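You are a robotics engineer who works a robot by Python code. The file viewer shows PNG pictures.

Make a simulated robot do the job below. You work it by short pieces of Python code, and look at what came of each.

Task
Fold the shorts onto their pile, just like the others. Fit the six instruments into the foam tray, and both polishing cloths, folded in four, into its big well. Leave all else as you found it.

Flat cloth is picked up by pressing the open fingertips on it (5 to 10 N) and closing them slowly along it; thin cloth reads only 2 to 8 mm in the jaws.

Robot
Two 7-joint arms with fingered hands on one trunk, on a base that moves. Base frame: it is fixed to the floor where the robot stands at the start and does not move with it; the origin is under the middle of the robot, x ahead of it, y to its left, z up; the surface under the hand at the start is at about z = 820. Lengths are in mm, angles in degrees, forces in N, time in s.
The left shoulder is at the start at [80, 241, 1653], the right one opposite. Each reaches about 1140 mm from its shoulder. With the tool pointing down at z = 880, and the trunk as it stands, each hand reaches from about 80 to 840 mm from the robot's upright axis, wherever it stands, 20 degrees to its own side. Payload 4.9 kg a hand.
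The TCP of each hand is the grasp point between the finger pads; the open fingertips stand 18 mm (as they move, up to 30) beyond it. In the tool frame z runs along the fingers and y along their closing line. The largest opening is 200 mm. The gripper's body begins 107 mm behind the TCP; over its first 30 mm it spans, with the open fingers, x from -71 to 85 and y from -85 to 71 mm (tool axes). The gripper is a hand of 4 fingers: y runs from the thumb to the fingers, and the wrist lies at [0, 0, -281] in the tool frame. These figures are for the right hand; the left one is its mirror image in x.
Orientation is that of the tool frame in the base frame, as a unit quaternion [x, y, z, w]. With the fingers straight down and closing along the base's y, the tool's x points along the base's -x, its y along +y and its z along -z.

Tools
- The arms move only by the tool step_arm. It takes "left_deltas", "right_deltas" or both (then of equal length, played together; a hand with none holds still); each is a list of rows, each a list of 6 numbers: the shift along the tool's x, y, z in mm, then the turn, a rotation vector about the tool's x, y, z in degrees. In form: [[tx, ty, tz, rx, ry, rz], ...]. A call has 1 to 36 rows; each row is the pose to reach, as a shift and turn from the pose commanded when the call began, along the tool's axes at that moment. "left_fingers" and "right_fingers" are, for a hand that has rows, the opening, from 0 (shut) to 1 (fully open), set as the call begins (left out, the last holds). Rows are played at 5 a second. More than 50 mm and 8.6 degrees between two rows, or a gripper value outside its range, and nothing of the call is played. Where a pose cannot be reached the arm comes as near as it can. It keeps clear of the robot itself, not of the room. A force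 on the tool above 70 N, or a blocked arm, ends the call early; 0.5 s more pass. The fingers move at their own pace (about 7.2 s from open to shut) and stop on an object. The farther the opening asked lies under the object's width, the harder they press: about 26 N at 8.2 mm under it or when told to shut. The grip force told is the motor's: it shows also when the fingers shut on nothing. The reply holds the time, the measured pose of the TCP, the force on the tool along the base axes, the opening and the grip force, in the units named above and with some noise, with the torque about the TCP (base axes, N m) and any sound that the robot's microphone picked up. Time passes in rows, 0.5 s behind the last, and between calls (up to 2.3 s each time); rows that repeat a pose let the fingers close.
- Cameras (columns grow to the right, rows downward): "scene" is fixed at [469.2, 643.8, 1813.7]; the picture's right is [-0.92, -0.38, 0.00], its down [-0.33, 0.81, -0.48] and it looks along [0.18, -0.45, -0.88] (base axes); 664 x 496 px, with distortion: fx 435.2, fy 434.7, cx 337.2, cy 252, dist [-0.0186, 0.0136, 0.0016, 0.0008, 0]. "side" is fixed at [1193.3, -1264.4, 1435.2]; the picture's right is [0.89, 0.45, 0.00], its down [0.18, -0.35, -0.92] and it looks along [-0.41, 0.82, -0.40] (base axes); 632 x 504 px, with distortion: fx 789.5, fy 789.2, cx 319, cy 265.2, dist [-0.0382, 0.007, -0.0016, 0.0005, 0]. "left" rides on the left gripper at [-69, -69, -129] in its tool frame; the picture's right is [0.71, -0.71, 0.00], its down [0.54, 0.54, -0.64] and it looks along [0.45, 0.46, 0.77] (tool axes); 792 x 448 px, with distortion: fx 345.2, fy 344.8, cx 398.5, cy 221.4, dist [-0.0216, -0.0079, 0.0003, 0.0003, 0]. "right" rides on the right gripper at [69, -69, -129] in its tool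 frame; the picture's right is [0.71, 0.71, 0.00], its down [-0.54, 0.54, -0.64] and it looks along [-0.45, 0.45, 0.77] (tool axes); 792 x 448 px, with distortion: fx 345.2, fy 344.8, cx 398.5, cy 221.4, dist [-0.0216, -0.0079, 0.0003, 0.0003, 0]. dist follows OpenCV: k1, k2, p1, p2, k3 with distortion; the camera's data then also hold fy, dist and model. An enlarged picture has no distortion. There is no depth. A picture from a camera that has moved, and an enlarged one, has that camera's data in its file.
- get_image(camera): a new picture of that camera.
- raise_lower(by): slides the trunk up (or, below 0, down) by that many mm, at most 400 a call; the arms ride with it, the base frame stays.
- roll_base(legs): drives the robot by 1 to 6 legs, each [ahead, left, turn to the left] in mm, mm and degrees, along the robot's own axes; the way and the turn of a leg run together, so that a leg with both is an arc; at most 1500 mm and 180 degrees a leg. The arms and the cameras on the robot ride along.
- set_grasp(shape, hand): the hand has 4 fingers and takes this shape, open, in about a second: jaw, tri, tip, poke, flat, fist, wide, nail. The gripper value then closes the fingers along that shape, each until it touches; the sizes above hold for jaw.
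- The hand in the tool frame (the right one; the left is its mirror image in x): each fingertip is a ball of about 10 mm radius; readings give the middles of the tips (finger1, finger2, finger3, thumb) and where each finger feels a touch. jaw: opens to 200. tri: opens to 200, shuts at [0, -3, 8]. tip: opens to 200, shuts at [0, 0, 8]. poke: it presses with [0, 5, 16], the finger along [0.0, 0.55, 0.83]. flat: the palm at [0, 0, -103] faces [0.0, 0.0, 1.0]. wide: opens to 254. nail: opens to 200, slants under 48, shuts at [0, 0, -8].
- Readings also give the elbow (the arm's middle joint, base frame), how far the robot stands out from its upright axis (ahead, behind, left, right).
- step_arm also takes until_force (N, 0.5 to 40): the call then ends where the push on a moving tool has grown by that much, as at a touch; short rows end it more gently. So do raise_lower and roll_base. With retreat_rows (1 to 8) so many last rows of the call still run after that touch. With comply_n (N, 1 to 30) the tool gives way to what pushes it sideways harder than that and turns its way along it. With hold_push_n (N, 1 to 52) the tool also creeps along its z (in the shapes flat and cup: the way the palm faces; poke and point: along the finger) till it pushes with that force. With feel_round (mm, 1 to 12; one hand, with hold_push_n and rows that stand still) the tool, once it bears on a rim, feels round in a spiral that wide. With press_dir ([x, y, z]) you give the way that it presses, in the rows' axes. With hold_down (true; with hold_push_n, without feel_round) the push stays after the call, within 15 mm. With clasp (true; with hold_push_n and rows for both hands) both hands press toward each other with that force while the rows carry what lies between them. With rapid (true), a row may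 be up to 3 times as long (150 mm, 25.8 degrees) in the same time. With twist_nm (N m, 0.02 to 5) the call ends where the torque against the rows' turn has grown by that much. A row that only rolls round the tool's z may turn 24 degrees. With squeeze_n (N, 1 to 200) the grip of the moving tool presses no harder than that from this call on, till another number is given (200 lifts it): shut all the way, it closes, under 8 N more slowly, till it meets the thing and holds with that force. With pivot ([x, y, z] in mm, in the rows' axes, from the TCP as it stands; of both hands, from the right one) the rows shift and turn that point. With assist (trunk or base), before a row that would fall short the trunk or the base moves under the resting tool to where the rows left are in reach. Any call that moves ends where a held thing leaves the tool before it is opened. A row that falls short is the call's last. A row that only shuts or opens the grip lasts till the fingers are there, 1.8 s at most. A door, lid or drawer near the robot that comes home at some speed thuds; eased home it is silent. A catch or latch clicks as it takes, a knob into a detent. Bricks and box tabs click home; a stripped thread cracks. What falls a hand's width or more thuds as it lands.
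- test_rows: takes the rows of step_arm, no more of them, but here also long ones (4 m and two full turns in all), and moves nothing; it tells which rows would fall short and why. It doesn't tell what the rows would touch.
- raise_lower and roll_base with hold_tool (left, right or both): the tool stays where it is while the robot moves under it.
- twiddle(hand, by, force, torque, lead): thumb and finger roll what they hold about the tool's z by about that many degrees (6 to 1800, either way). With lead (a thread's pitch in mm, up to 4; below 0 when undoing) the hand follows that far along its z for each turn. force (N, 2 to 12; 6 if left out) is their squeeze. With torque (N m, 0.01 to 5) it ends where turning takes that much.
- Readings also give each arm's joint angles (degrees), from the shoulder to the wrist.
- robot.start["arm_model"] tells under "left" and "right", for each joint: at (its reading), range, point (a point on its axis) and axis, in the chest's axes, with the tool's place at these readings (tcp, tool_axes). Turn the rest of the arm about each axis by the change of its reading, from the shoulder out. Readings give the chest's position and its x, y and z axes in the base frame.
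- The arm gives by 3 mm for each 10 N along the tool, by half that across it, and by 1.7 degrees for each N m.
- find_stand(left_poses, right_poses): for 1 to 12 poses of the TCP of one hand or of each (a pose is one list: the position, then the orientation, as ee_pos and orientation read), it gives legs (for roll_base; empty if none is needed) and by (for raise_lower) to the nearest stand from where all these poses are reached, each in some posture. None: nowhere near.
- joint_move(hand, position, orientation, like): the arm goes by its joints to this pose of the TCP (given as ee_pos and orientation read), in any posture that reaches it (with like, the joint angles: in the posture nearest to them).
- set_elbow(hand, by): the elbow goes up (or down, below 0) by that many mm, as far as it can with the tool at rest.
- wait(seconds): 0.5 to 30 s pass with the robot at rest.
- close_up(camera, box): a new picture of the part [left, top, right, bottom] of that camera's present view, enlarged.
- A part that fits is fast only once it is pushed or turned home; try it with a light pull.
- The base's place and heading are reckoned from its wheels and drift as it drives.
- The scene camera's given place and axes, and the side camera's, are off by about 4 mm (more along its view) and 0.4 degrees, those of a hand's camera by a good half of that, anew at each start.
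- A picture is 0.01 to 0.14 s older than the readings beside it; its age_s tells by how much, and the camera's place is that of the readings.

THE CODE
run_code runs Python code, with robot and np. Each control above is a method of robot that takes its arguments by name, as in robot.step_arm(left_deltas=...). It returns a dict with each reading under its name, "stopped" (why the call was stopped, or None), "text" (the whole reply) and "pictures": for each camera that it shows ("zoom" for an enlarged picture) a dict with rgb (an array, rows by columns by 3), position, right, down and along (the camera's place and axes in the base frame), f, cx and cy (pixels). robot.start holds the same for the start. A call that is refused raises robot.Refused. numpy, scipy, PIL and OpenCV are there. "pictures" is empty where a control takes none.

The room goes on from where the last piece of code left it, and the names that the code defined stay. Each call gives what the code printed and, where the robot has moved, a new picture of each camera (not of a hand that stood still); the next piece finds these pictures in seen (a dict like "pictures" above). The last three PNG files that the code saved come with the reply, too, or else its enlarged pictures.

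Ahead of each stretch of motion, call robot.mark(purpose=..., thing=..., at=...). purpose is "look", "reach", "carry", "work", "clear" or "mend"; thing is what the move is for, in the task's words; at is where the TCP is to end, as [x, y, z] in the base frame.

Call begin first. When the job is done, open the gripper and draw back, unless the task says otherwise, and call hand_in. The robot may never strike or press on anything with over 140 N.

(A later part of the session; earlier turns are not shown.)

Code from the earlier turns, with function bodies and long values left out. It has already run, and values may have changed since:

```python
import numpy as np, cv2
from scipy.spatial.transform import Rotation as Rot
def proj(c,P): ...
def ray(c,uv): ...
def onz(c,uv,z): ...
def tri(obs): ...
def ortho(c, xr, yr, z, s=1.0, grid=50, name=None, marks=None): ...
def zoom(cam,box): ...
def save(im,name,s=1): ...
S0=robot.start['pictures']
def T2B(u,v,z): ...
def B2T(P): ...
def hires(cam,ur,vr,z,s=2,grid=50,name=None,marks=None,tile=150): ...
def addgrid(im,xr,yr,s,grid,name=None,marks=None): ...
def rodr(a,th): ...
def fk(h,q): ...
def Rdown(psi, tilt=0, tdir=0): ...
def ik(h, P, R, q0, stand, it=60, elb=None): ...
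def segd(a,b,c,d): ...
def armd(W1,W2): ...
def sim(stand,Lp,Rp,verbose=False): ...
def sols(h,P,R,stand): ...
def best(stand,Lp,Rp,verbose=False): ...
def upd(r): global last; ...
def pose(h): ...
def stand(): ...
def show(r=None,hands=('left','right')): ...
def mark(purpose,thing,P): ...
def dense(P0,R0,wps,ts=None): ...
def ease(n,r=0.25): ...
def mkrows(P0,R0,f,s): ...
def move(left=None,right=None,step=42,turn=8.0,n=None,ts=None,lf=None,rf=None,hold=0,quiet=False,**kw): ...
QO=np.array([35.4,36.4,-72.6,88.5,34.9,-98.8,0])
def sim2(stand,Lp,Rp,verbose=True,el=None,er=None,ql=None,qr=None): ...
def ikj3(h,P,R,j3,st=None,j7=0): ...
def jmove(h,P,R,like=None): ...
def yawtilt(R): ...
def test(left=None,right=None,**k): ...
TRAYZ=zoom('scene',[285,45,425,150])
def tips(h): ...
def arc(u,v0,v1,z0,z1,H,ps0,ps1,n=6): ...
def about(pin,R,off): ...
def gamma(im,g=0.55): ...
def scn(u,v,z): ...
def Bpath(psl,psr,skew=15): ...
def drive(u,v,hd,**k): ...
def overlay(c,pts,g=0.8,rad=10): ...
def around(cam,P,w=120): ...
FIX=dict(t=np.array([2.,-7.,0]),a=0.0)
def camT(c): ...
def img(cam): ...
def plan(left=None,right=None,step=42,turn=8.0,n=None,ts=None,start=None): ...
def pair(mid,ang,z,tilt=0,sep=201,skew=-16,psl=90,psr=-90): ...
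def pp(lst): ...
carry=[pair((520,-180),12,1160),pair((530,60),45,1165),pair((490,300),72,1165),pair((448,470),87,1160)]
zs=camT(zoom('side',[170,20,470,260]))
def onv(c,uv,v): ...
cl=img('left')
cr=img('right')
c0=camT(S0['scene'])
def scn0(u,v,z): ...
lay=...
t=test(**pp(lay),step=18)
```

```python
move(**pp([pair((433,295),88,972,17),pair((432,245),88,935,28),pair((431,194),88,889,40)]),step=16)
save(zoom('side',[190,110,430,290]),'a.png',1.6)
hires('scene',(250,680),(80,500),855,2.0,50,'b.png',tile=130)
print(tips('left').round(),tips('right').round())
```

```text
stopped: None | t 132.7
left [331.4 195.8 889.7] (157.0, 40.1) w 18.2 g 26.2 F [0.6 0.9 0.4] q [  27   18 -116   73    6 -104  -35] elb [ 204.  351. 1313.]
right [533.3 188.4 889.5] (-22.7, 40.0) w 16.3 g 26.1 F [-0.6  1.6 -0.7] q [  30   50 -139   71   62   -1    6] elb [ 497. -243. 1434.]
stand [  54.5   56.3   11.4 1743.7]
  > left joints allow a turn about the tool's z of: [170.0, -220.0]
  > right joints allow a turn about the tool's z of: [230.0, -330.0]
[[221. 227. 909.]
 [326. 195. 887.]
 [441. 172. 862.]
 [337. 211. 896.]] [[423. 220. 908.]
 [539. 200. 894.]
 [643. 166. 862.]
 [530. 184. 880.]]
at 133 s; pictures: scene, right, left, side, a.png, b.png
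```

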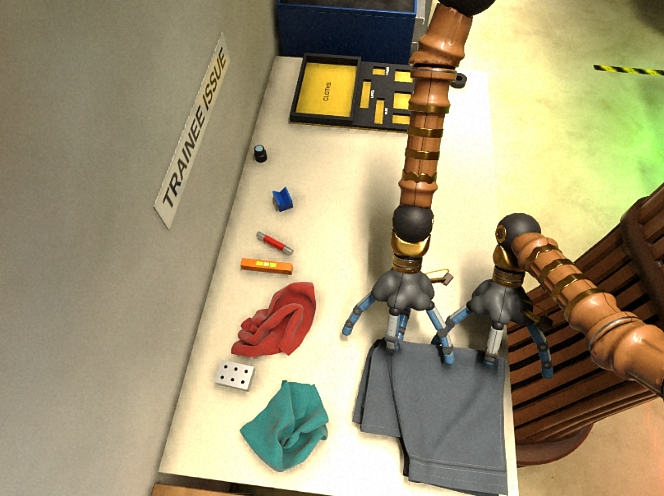

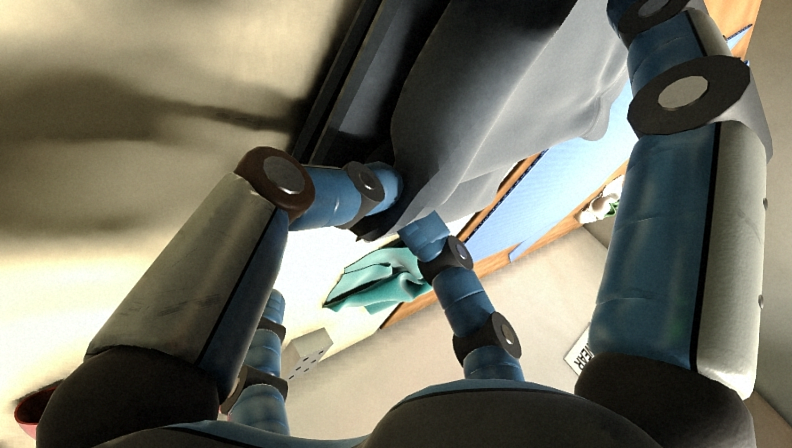

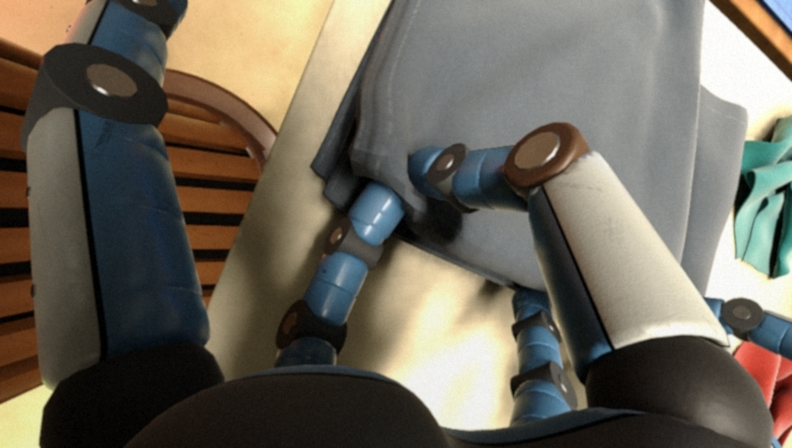

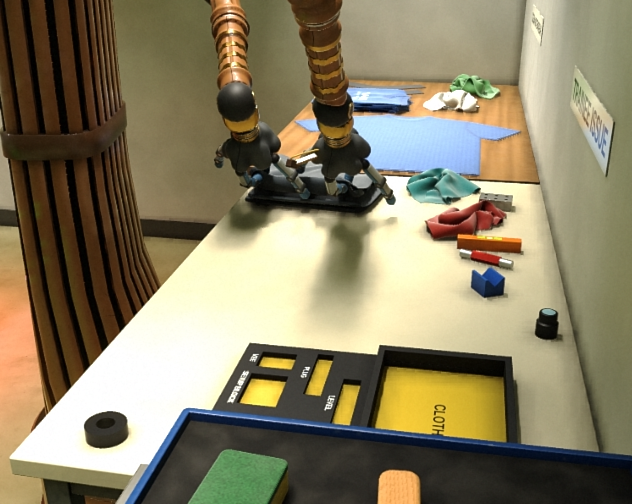

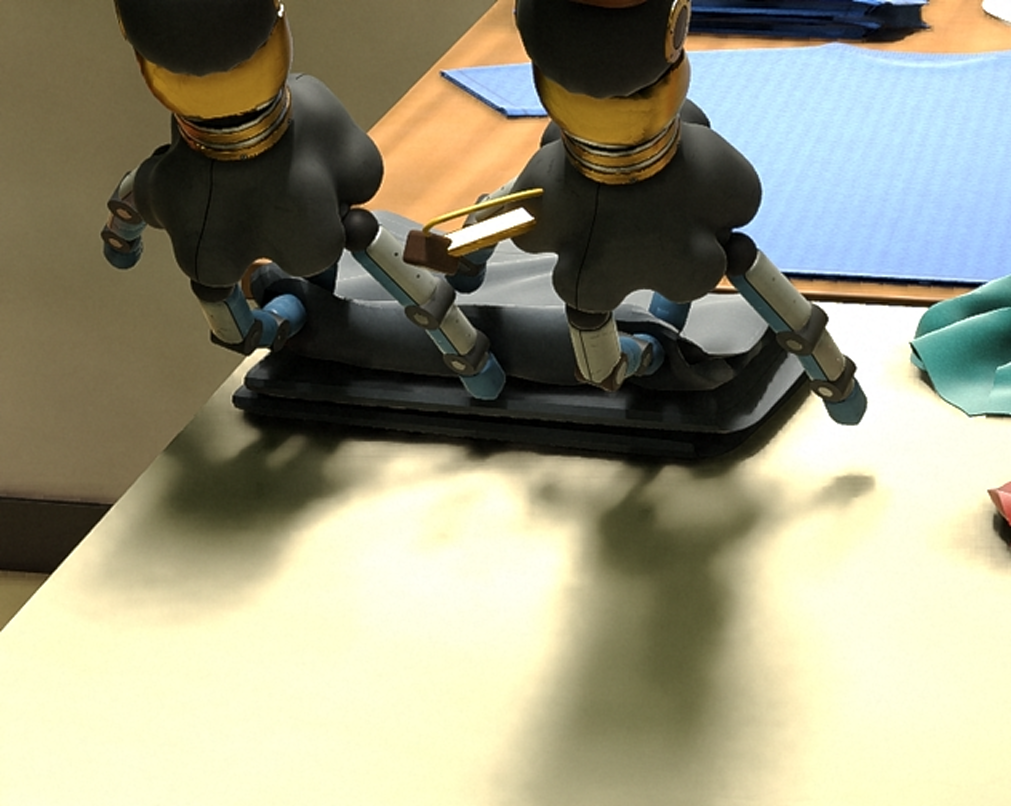

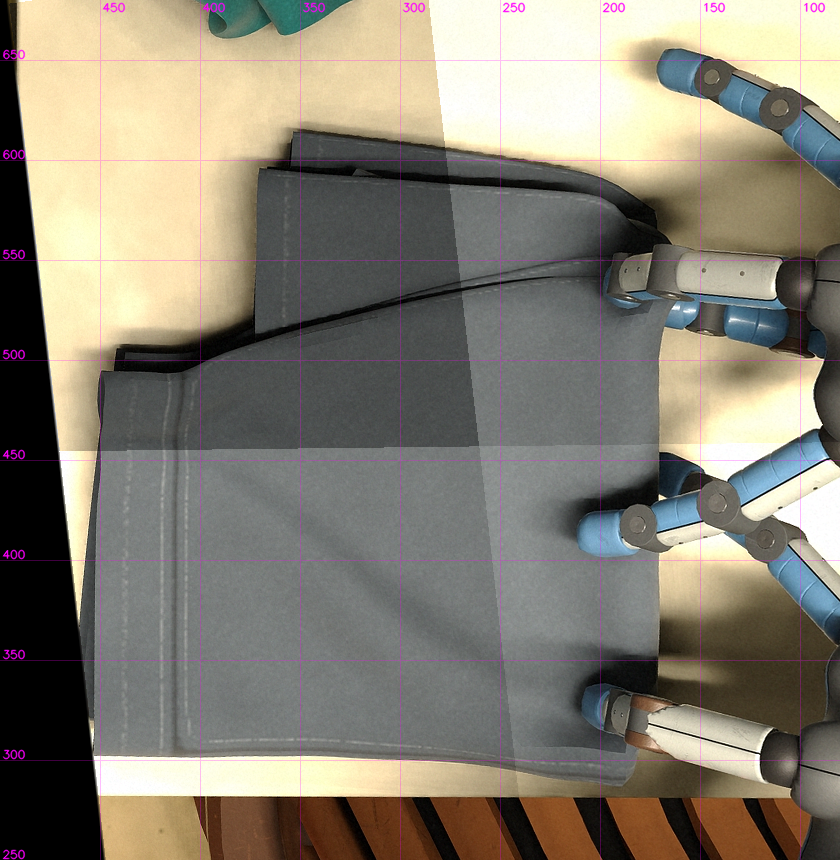

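```python
mark('clear','shorts',[431,130,950])
rows=[[0,0,0,0,0,0]]*4+[[0,0,-z,0,0,0] for z in (4,12,26,45,65,80)]
r=upd(robot.step_arm(left_deltas=rows,right_deltas=rows,left_fingers=0.3,right_fingers=0.3)); show(r)
save(zoom('side',[190,110,430,290]),'a.png',1.6)
hires('scene',(250,680),(80,500),855,2.0,50,'b.png',tile=130)
```

```text
stopped: None | t 136.6
left [329.8 143.3 951.2] (157.0, 40.0) w 61.2 g 0.1 F [-3.  -1.3 -1.4] q [  20   16 -108   80    4 -114  -36] elb [ 202.  332. 1311.]
right [533.4 135.8 950.3] (-22.8, 40.0) w 60.4 g 0.1 F [ 2.4  0.5 -1.2] q [  44   55 -139   86   56   -9    5] elb [ 488. -333. 1461.]
stand [  54.5   56.3   11.4 1743.7]
  > left joints allow a turn about the tool's z of: [170.0, -220.0]
  > right joints allow a turn about the tool's z of: [220.0, -290.0]
at 137 s; pictures: scene, right, left, side, a.png, b.png
```

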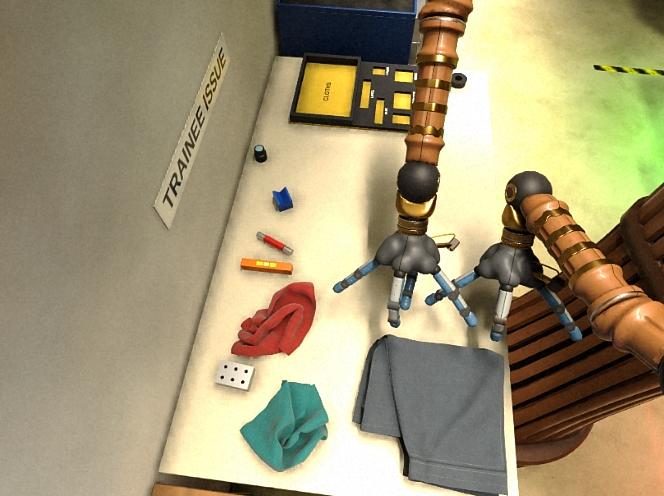

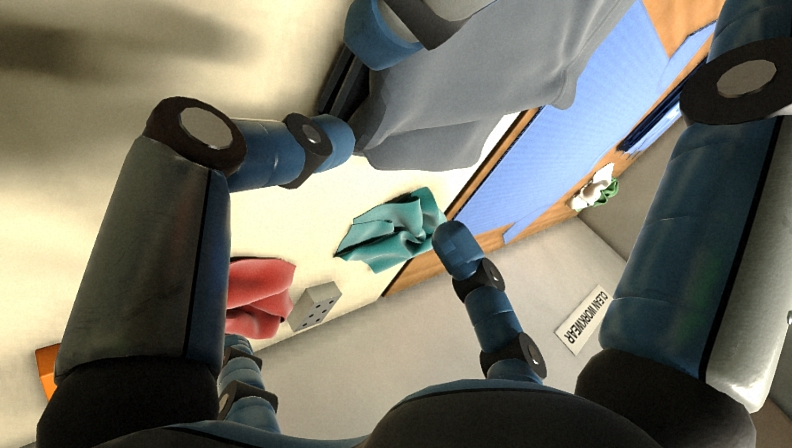

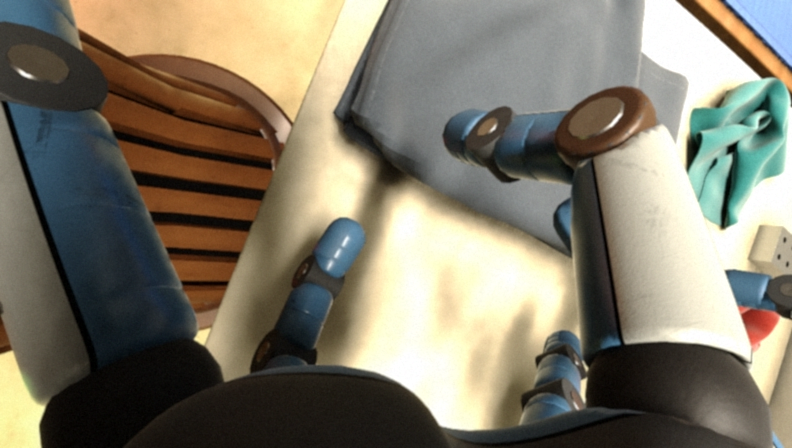

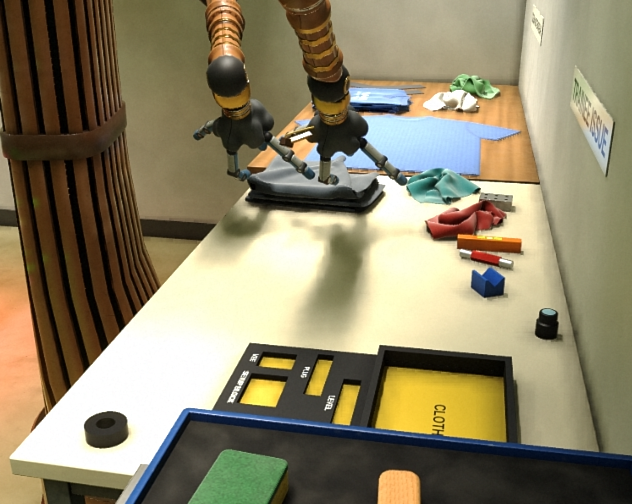

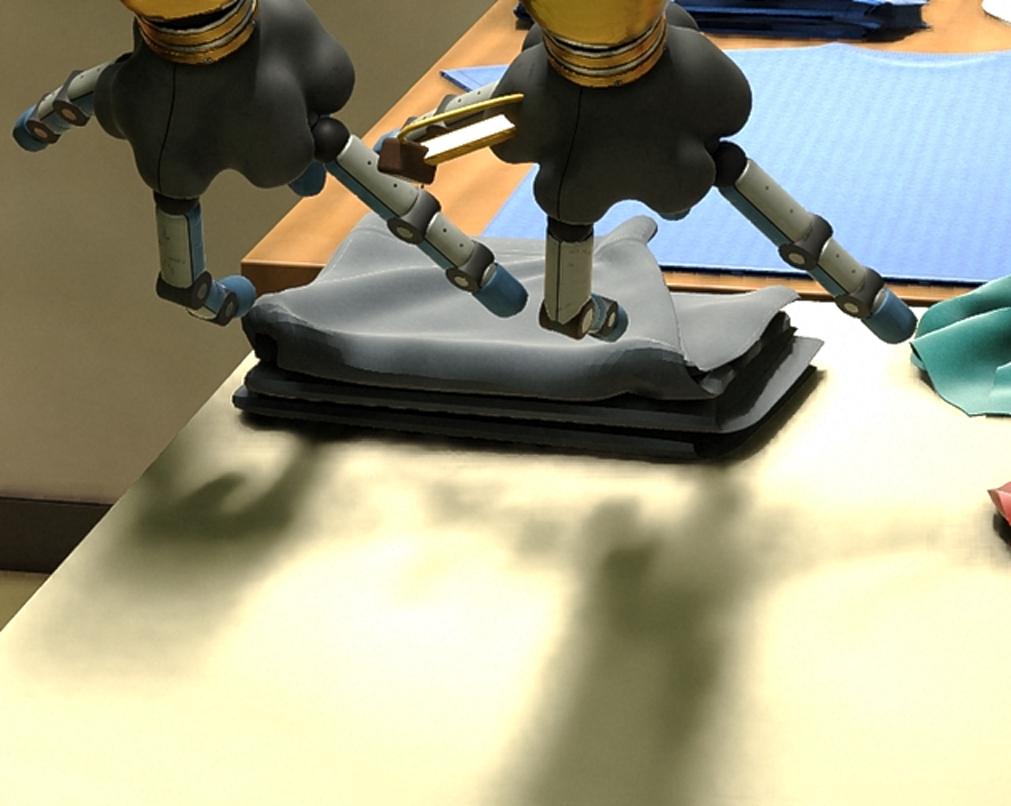

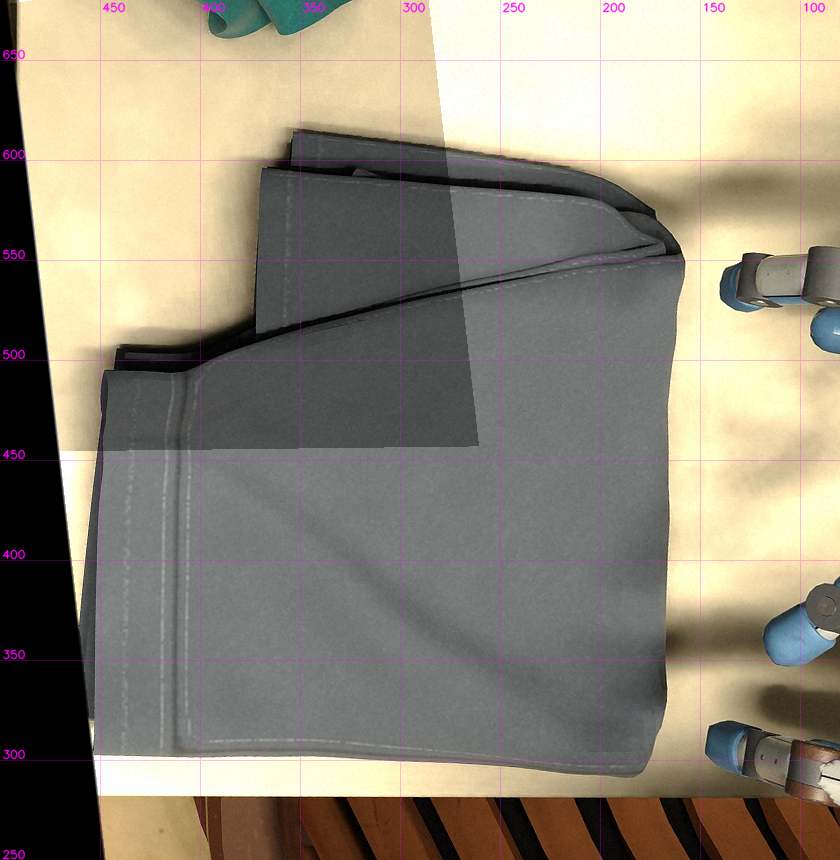

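```python
zt=camT(TRAYZ); zs=camT(zoom('side',[200,320,540,480])); save(zs,'a.png',2)
pts={'tray near-left top':((1134,731),(186,305)),'vee NL top':((1057,677),(218,338)),'bigwell far-left top':((42,598),(1160,358)),'bigwell near-left top':((578,645),(667,312))}
for k,(a,b) in pts.items(): print(k,tri([(zt,np.array(a)/1.8),(zs,np.array(b)/2)]))
print('yellow far edge vee', onz(zt,np.array([917,601])/1.8,828))
```

```text
tray near-left top (array([ 492.9571257 , -500.64073891,  833.82810834]), [0.1, 0.1])
vee NL top (array([ 517.47322012, -525.93707256,  833.43424682]), [3.8, 3.8])
bigwell far-left top (array([ 892.13361858, -503.76265434,  851.83770214]), [2.5, 2.5])
bigwell near-left top (array([ 696.06129633, -501.69528594,  851.9116248 ]), [1.5, 1.5])
yellow far edge vee [ 573.47800343 -562.71682917  828.        ]
at 137 s; pictures: a.png
```

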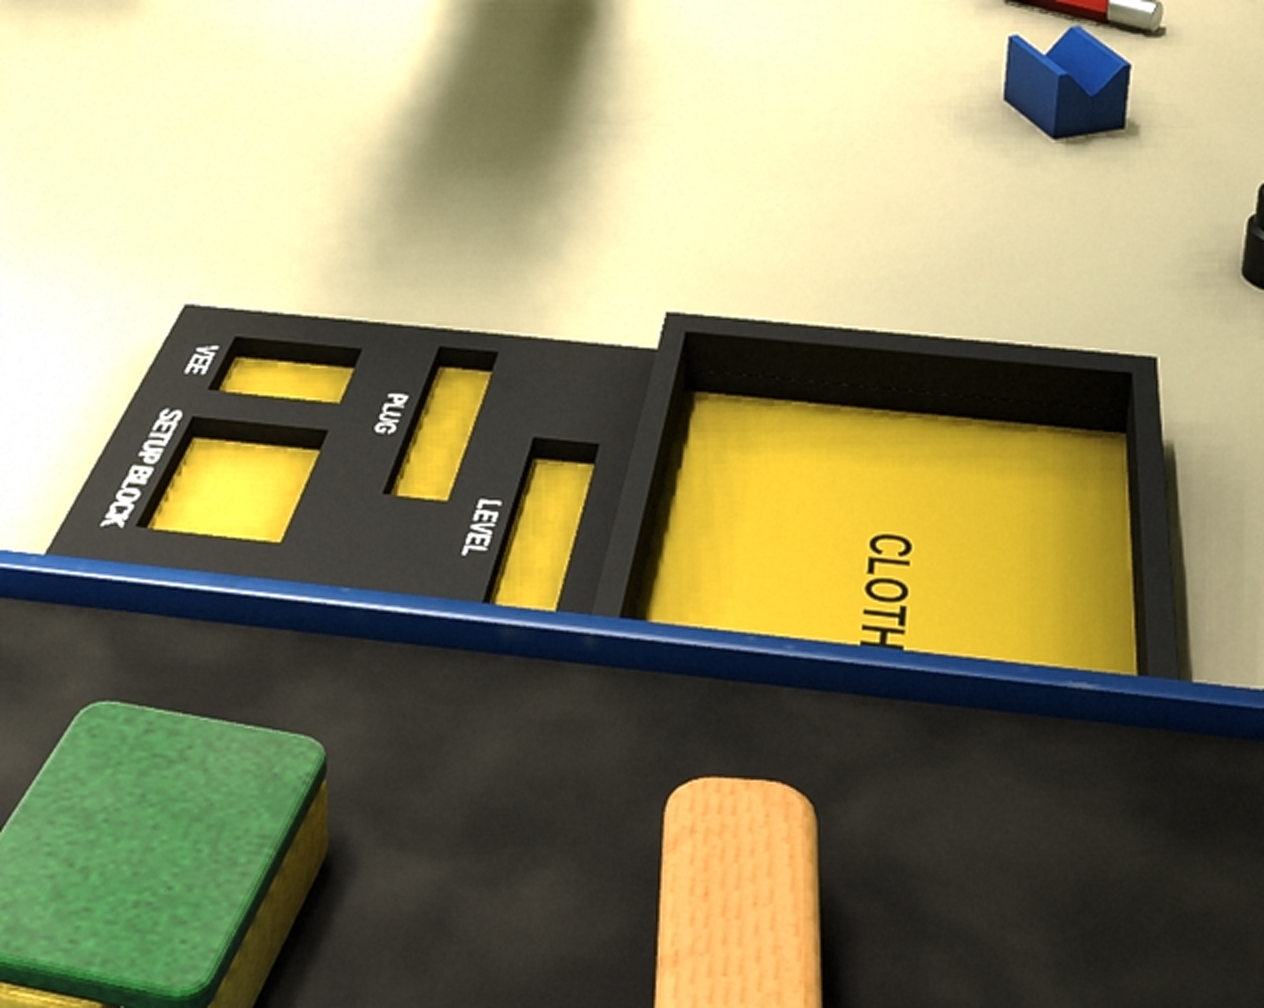

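```python
W={'vee':[(920,578),(1065,591),(1057,677),(911,665)],'setup':[(933,391),(1075,403),(1065,551),(919,539)],'ring':[(941,205),(1091,217),(1084,320),(931,307)],
'loupe':[(754,182),(853,190),(846,257),(745,250)],'level':[(670,291),(736,297),(706,540),(639,534)],'plug':[(784,450),(848,455),(826,674),(759,669)]}
for k,p in W.items():
    Q=onz(zt,np.array(p)/1.8,834.5); print(k,'centre',Q.mean(0).round(1),'du',((Q[0,0]-Q[1,0]+Q[3,0]-Q[2,0])/2).round(1),'dv',((Q[3,1]-Q[0,1]+Q[2,1]-Q[1,1])/2).round(1))
Q=onz(zt,np.array([(186,90),(623,125),(551,614),(76,573)])/1.8,852); print('big',Q.round(1))
a=around('scene',[865,-200,835],66); b=around('side',[865,-200,835],70); VEEz=(camT(a),camT(b)); save(np.hstack([a['rgb'][:496],b['rgb'][:496]]),'a.png')
a=around('scene',[950,-355,840],66); b=around('side',[950,-355,840],70); LOUz=(camT(a),camT(b)); save(np.hstack([gamma(a,0.7)[:496],gamma(b,0.7)[:496]]),'b.png')
a=around('scene',[365,-745,835],66); b=around('side',[365,-745,835],80); RINz=(camT(a),camT(b)); save(np.hstack([a['rgb'][:496],b['rgb'][:496]]),'c.png')
```

```text
vee centre [ 547.2 -545.4  834.5] du 53.2 dv 44.0
setup centre [ 547.  -627.5  834.5] du 54.2 dv 79.6
ring centre [ 546.4 -743.9  834.5] du 59.3 dv 59.7
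loupe centre [ 630.7 -759.1  834.5] du 39.6 dv 39.9
level centre [ 665.7 -645.2  834.5] du 25.5 dv 133.3
plug centre [ 616.4 -572.2  834.5] du 24.3 dv 113.8
big [[ 878.8 -785.9  852. ]
 [ 703.8 -784.5  852. ]
 [ 705.7 -515.9  852. ]
 [ 879.3 -516.9  852. ]]
at 137 s; pictures: a.png, b.png, c.png
```

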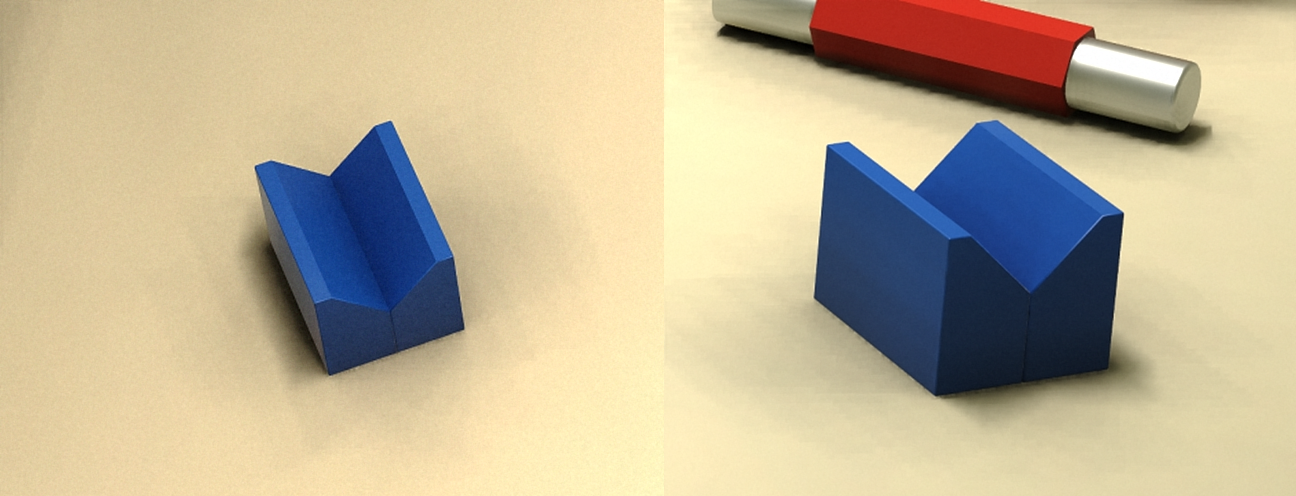

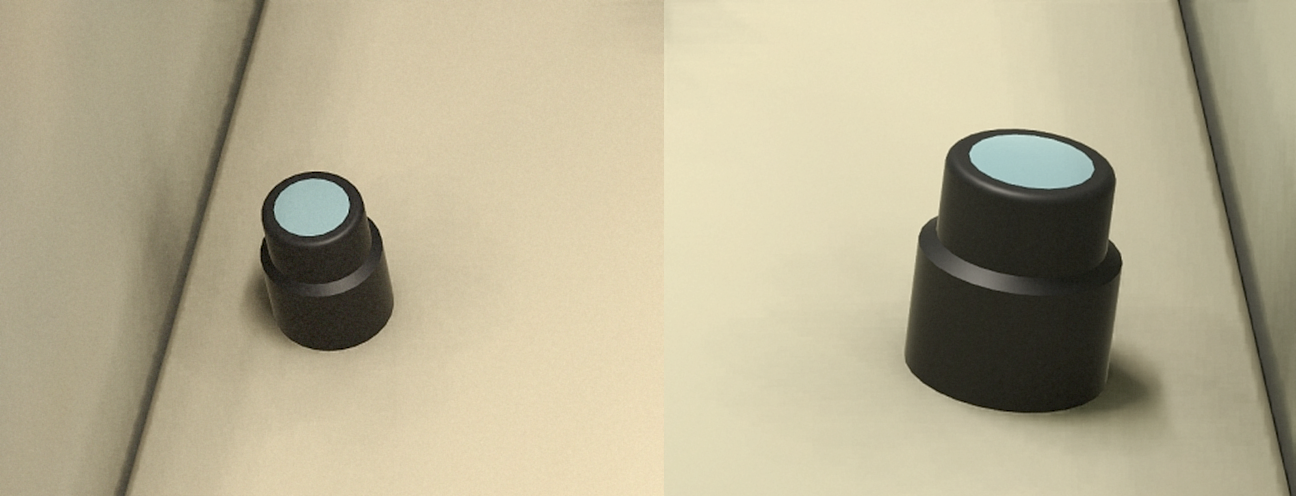

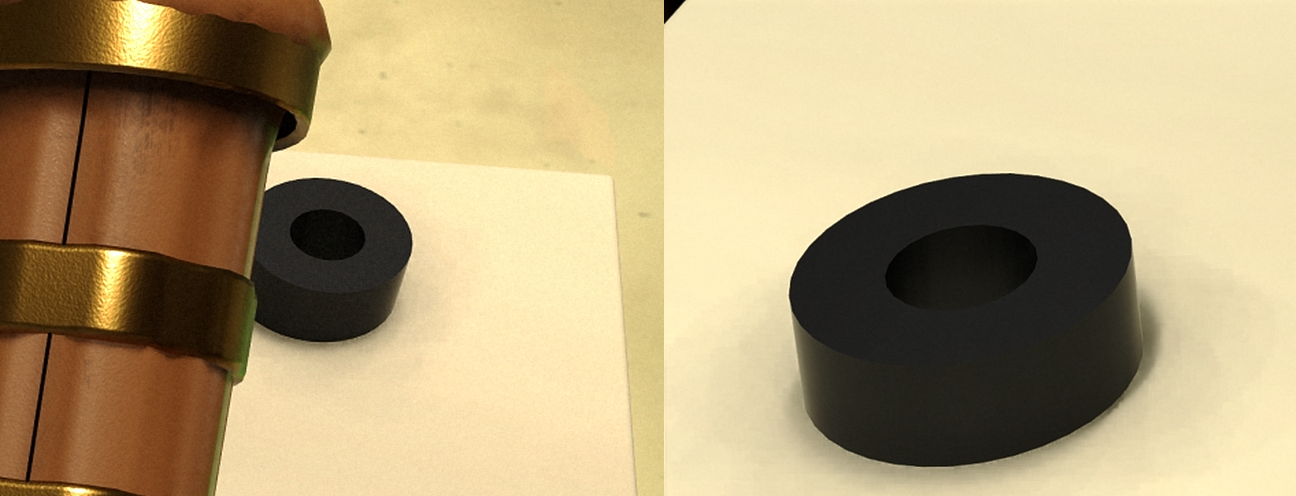

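```python
def tt(Zp,a,b): return tri([(Zp[0],a),(Zp[1],(b[0]-664,b[1]))])
V4=[tt(VEEz,(454,257),(827,145)),tt(VEEz,(391,121),(948,239)),tt(VEEz,(255,166),(1124,213)),tt(VEEz,(314,303),(997,120))]
for p in V4: print('vee top',p[0].round(1),p[1])
print([np.linalg.norm(V4[i][0]-V4[(i+1)%4][0]).round(1) for i in range(4)]); print('vee bottom',tt(VEEz,(464,329),(814,298)))
print('loupe top',tt(LOUz,(312,207),(1032,161)))
for c,w in [(LOUz[0],np.hypot(394-271,0)),(LOUz[1],1110-905)]: print('loupe dia',w/c['f']*((np.array([952,-355,825])-c['position'])@c['along']))
print('loupe bottom',onz(LOUz[1],np.array([1007-664,368.]),819))
print('ring top',tt(RINz,(328,234),(961,267)))
c=RINz[1]; print('ring dia',np.linalg.norm(onz(c,np.array([790-664,292.]),845)-onz(c,np.array([1132-664,243.]),845)), onz(c,np.array([935-664,466.]),819))
a=around('scene',[880,280,835],66); b=around('side',[880,280,835],70); SETz=(camT(a),camT(b)); save(np.hstack([a['rgb'][:496],b['rgb'][:496]]),'a.png')
a=around('scene',[862,-25,835],80); b=around('side',[862,-25,835],90); LEVz=(camT(a),camT(b)); save(np.hstack([a['rgb'][:496],b['rgb'][:496]]),'b.png')
save(gamma(zoom('scene',[260,0,460,110]),0.6),'c.png',1.6); CARTz=camT(zoom('scene',[260,0,460,110]))
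```

```text
vee top [ 830.8 -188.8  851.3] [1.6, 1.6]
vee top [ 855.2 -231.9  851.4] [1.4, 1.4]
vee top [ 889.7 -212.7  851.4] [1.7, 1.7]
vee top [ 865.4 -169.7  851.5] [1.5, 1.5]
[np.float64(49.5), np.float64(39.5), np.float64(49.5), np.float64(39.6)]
vee bottom (array([ 830.97914651, -189.12658338,  816.87709296]), [1.4, 1.4])
loupe top (array([ 954.97114041, -355.25975818,  858.38986036]), [1.9, 1.9])
loupe dia 36.30243810526096
loupe dia 37.65918958691191
loupe bottom [ 956.44818285 -360.16430449  819.        ]
ring top (array([ 365.52751789, -751.41681876,  836.06957885]), [0.7, 0.7])
ring dia 55.175582161902064 [ 372.44054536 -782.19933036  819.        ]
at 137 s; pictures: a.png, b.png, c.png
```

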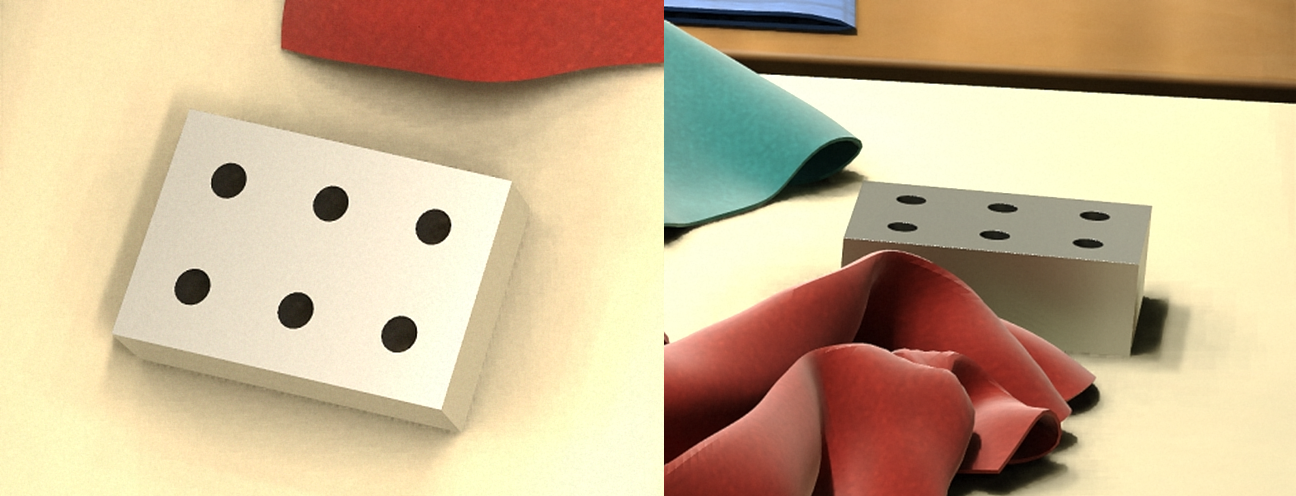

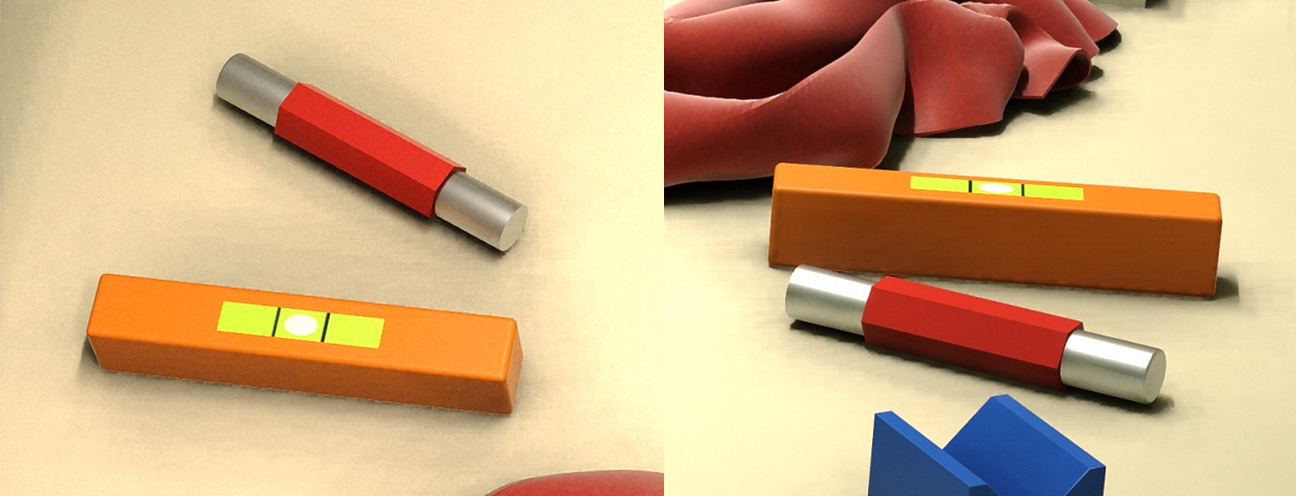

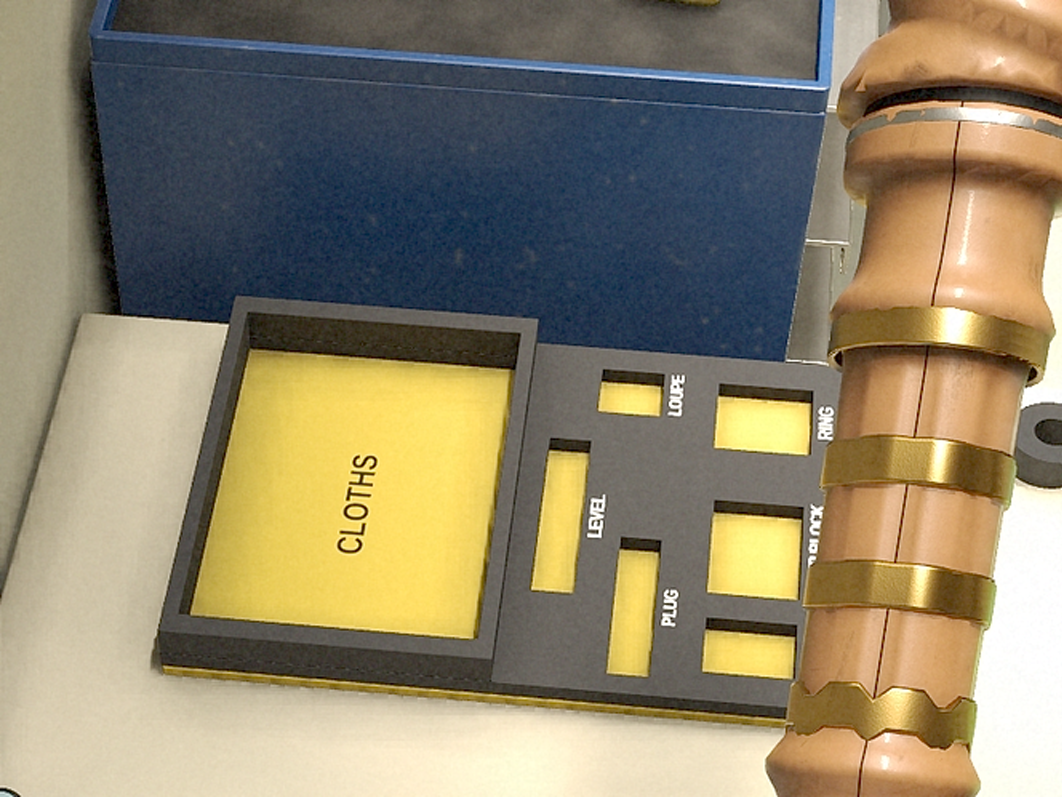

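```python
S4=[tt(SETz,(513,181),(843,239)),tt(SETz,(189,110),(1137,265)),tt(SETz,(112,333),(1152,206)),tt(SETz,(442,408),(863,182))]
for p in S4: print('setup top',p[0].round(1),p[1])
print([np.linalg.norm(S4[i][0]-S4[(i+1)%4][0]).round(1) for i in range(4)])
print('level bubble',tt(LEVz,(300,325),(997,188)),tt(LEVz,(218,331),(1084,188)),tt(LEVz,(384,318),(911,189)))
for uv in [(102,273),(517,319),(507,381),(86,335)]: print(onz(LEVz[0],np.array(uv,float),845).round(1))
print('plug hex',tt(LEVz,(466,169),(873,283)),tt(LEVz,(298,82),(1074,333)),tt(LEVz,(455,165),(889,275)))
for uv in [(228,73),(514,228)]: print(onz(LEVz[0],np.array(uv,float),827).round(1))
sd=img('side'); print('cart corner top',tri([(CARTz,np.array([831,88])/1.6),(sd,(183,409))]))
```

```text
setup top [843.5 262.4 841.9] [1.4, 1.4]
setup top [918.8 254.9 841.8] [1.3, 1.3]
setup top [924.1 304.8 842. ] [1.6, 1.6]
setup top [848.7 312.4 841.9] [1.4, 1.4]
[np.float64(75.7), np.float64(50.2), np.float64(75.7), np.float64(50.3)]
level bubble (array([865.37840783,   6.49132507, 842.85556036]), [1.5, 1.5]) (array([890.19656508,  11.16570038, 842.72389644]), [2.0, 2.0]) (array([840.45565298,   1.272213  , 842.792541  ]), [1.4, 1.4])
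[926.7  -3.1 845. ]
[798.5  -1.8 845. ]
[798.1  19.2 845. ]
[926.9  18.2 845. ]
plug hex (array([828.29526447, -57.18233659, 835.15851196]), [3.6, 3.6]) (array([885.44554173, -82.87413681, 834.64893187]), [2.4, 2.4]) (array([832.03782602, -56.85356009, 837.70497992]), [4.2, 4.2])
[907.9 -87.8 827. ]
[807.7 -42.3 827. ]
cart corner top (array([ 528.32910088, -882.30351043,  964.16554634]), [0.3, 0.3])
at 137 s; pictures: none, as the robot has not moved
```

```python
FIX['t']=np.array([2.,-7.,4.])
ST=(110,-170,-5,1400)
def chk(h,P,R,st=ST,j7=0):
    q0=QO.copy(); q0[6]=j7
    q,e,W=ik(h,P,R,q0,st); print(h,np.round(P),q.round().astype(int),round(e),W[1].round())
chk('left',[884,284,850],Rdown(-96)); chk('left',[547,-627,855],Rdown(180)); chk('left',[750,400,850],Rdown(-90))
for P,R in [([366,-751,845],Rdown(-45)),([546,-744,850],Rdown(-45)),([858,-65,842],Rdown(-69)),([616,-572,850],Rdown(-45)),([863,8,850],Rdown(0)),([666,-645,855],Rdown(-90)),([860,-201,860],Rdown(-60)),([547,-545,865],Rdown(-90)),([951,-355,857],Rdown(-45,26,0)),([627,-759,862],Rdown(-45,26,0)),([792,-650,860],Rdown(-45)),([330,-800,1000],Rdown(-45))]: chk('right',P,R)
def pre(P,R,st):
    s=stand(); Rs=Rot.from_euler('z',s[2]-st[2],degrees=True).as_matrix()
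    return (Rs@(np.array(P,float)-[st[0],st[1],st[3]])+[s[0],s[1],s[3]],Rs@R)
pl=pre([850,260,950],Rdown(-96),ST); pr=pre([350,-780,990],Rdown(-45),ST); print(pl[0],pr[0])
L=[([325,185,1030],Rdown(165,24,90)),([440,430,1170],Rdown(215,5,90)),pl]; R_=[([650,90,1040],Rdown(-20,24,90)),([620,-170,1200],Rdown(-25,5,90)),pr]
t=test(left=L,right=R_,ts=[0,1,2.4,3.9])
```

```text
left [884 284 850] [ 58  62 -86  68  62 -84   9] 0 [ 481.  357. 1194.]
left [ 547 -627  855] [-34  64 -79  51  63 -82  -1] 0 [ 503. -222. 1213.]
left [750 400 850] [ 82  62 -94  85  62 -84  10] 0 [ 341.  438. 1189.]
right [ 366 -751  845] [ 101   94 -136  124   63  -51  -19] 0 [  73. -855. 1400.]
right [ 546 -744  850] [  89   77 -116  109   68  -70  -23] 0 [ 175. -850. 1284.]
right [858 -65 842] [ -9  62 -73  47  58 -82  28] 0 [ 565. -348. 1200.]
right [ 616 -572  850] [  73   70 -113  113   62  -78   -3] 0 [ 296. -814. 1235.]
right [863   8 850] [-25  66 -67  25  60 -78 -47] 0 [ 548. -240. 1237.]
right [ 666 -645  855] [  73   68 -106  102   65  -81   29] 0 [ 294. -808. 1220.]
right [ 860 -201  860] [ 11  64 -86  65  65 -83  20] 0 [ 568. -488. 1209.]
right [ 547 -545  865] [  76   75 -120  125   60  -76   52] 0 [ 273. -832. 1266.]
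right [ 951 -355  857] [ 29  48 -73  77  30 -73  -8] 0 [ 474. -571. 1109.]
right [ 627 -759  862] [  96   75 -118  111   54  -47  -21] 0 [ 126. -843. 1265.]
right [ 792 -650  860] [ 57  66 -94  80  67 -82 -25] 0 [ 397. -755. 1214.]
right [ 330 -800 1000] [ 105  118 -130  131   88  -43  -35] 12 [  58. -811. 1586.]
[ 643.00261258  677.68985188 1293.7       ] [ 456.98074043 -461.16741007 1333.7       ]
29 rows; every row is in reach
at 137 s; pictures: scene, side
```

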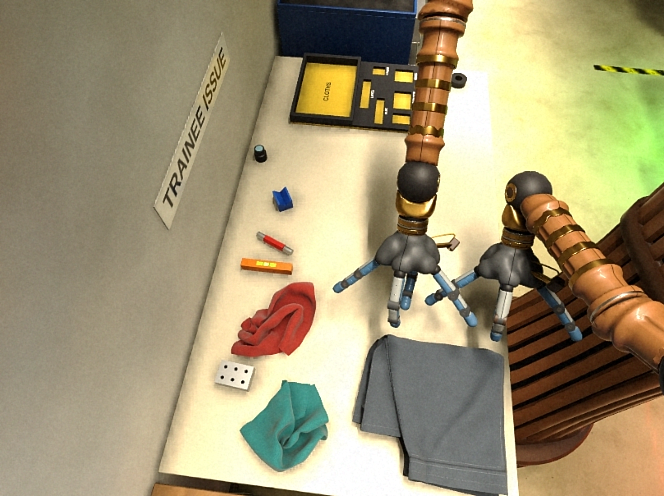

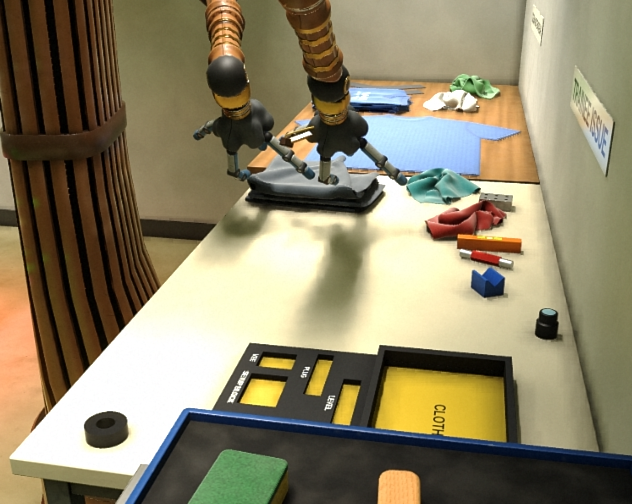

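```python
ST=(112,-162,-5,1395)
pl=pre([850,265,955],Rdown(-96),ST); pr=pre([360,-770,985],Rdown(-45),ST)
L[-1]=pl; R_[-1]=pr
mark('reach','setup block',[850,265,955])
move(left=L,right=R_,ts=[0,1,2.4,3.9],lf=0.47)
r=upd(robot.set_grasp(shape='jaw',hand='right'))
drive(*ST[:3])
r=upd(robot.raise_lower(by=float(round(ST[3]-stand()[3])))); show(r)
```

```text
stopped: None | t 142.9
left [ 642.6  674.4 1303.1] (-79.6, 0.4) w 94.6 g 0.0 F [-2.7 -0.1 -1.7] q [  63   58  -73   86   57 -102   14] elb [ 228.  667. 1521.]
right [ 462.  -456.5 1333.5] (-28.7, 0.1) w 60.4 g 0.0 F [2.  1.2 0.1] q [ 104  116 -130  133   84  -44  -27] elb [ 198. -583. 1914.]
stand [  54.5   56.3   11.4 1744.1]
  > left joints allow a turn about the tool's z of: [190.0, -170.0]
  > right joints allow a turn about the tool's z of: [200.0, -140.0]
stopped: None | t 146.2
left [ 849.5  272.6 1303.7] (-95.6, 0.1) w 94.6 g 0.0 F [-2.2 -0.1  0.3] q [  63   58  -73   86   57 -102   14] elb [ 448.  381. 1521.]
right [ 366.4 -765.8 1332.6] (-44.6, 0.0) w 198.7 g 0.1 F [0.6 0.2 0.5] q [ 103  116 -130  133   84  -44  -27] elb [  77. -813. 1914.]
stand [ 112.5 -160.4   -4.3 1744.1]
stopped: None | t 150.9
left [848.8 275.3 954.8] (-95.4, 0.2) w 94.6 g 0.2 F [-1.8 -1.1  0.5] q [  63   58  -73   86   57 -102   14] elb [ 448.  381. 1172.]
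right [ 366.3 -763.1  985.2] (-44.6, 0.1) w 198.7 g 0.2 F [2.  1.2 0. ] q [ 103  116 -130  133   84  -44  -27] elb [  79. -812. 1565.]
stand [ 112.5 -160.2   -4.3 1396. ]
at 151 s; pictures: scene, right, left, side
```

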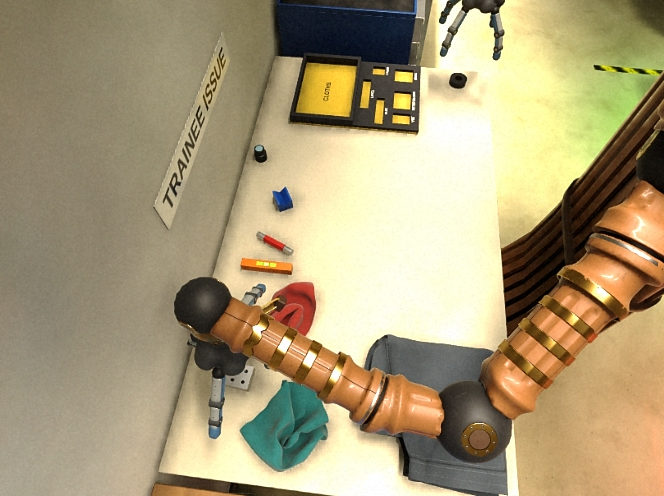

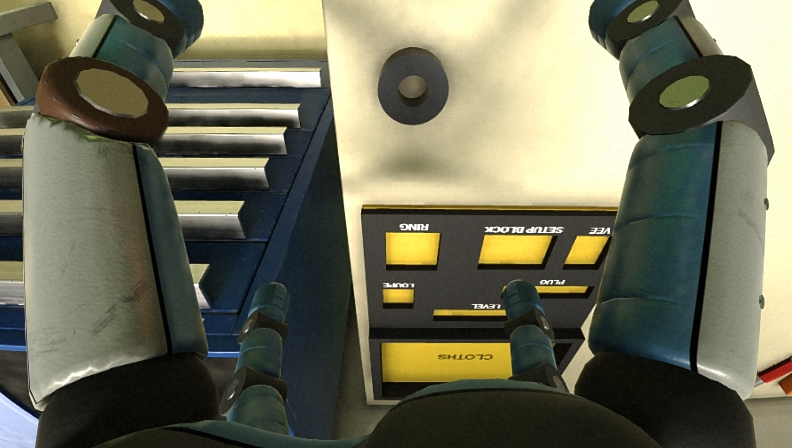

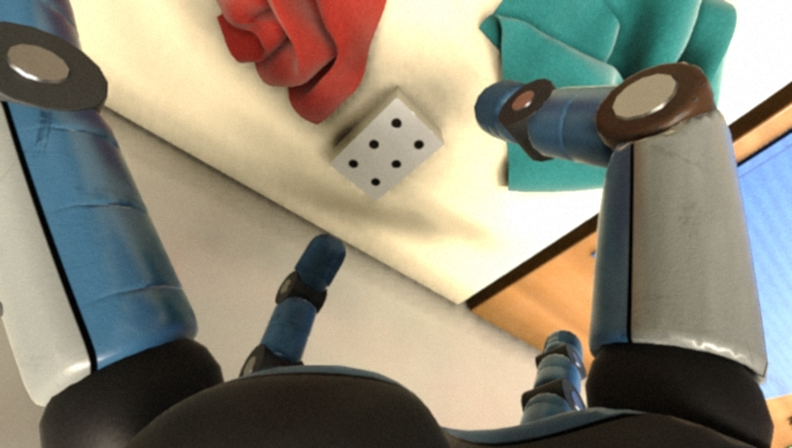

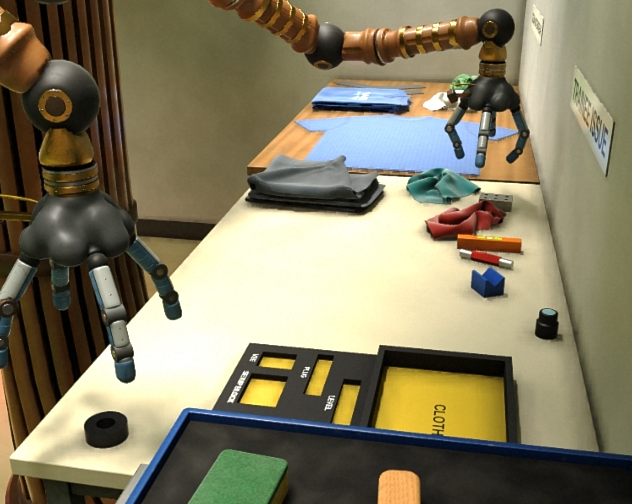

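```python
def hview(cam,ur,vr,z,s=5,grid=10,name=None,marks=None,g=0.8):
    c0=img(cam); pts=np.array([[a,b,z] for a in ur for b in vr]); uv=proj(c0,pts); H,W=c0['rgb'].shape[:2]
    lo=np.clip(uv.min(0)-4,0,[W-20,H-20]); hi=np.clip(uv.max(0)+4,lo+20,[W,H]); c=camT(zoom(cam,[*lo,*hi])); c['rgb']=gamma(c,g)
    im=ortho(c,ur,vr,z,s,0); addgrid(im,ur,vr,s,grid,name,marks); return c
BL1=hview('left',(830,950),(230,350),846.4,7,10,'a.png')
TR1=hview('right',(480,720),(-820,-490),839,4,20,'b.png')
RG1=hview('right',(320,420),(-800,-700),841,7,10,'c.png')
```

```text
at 151 s; pictures: a.png, b.png, c.png
```

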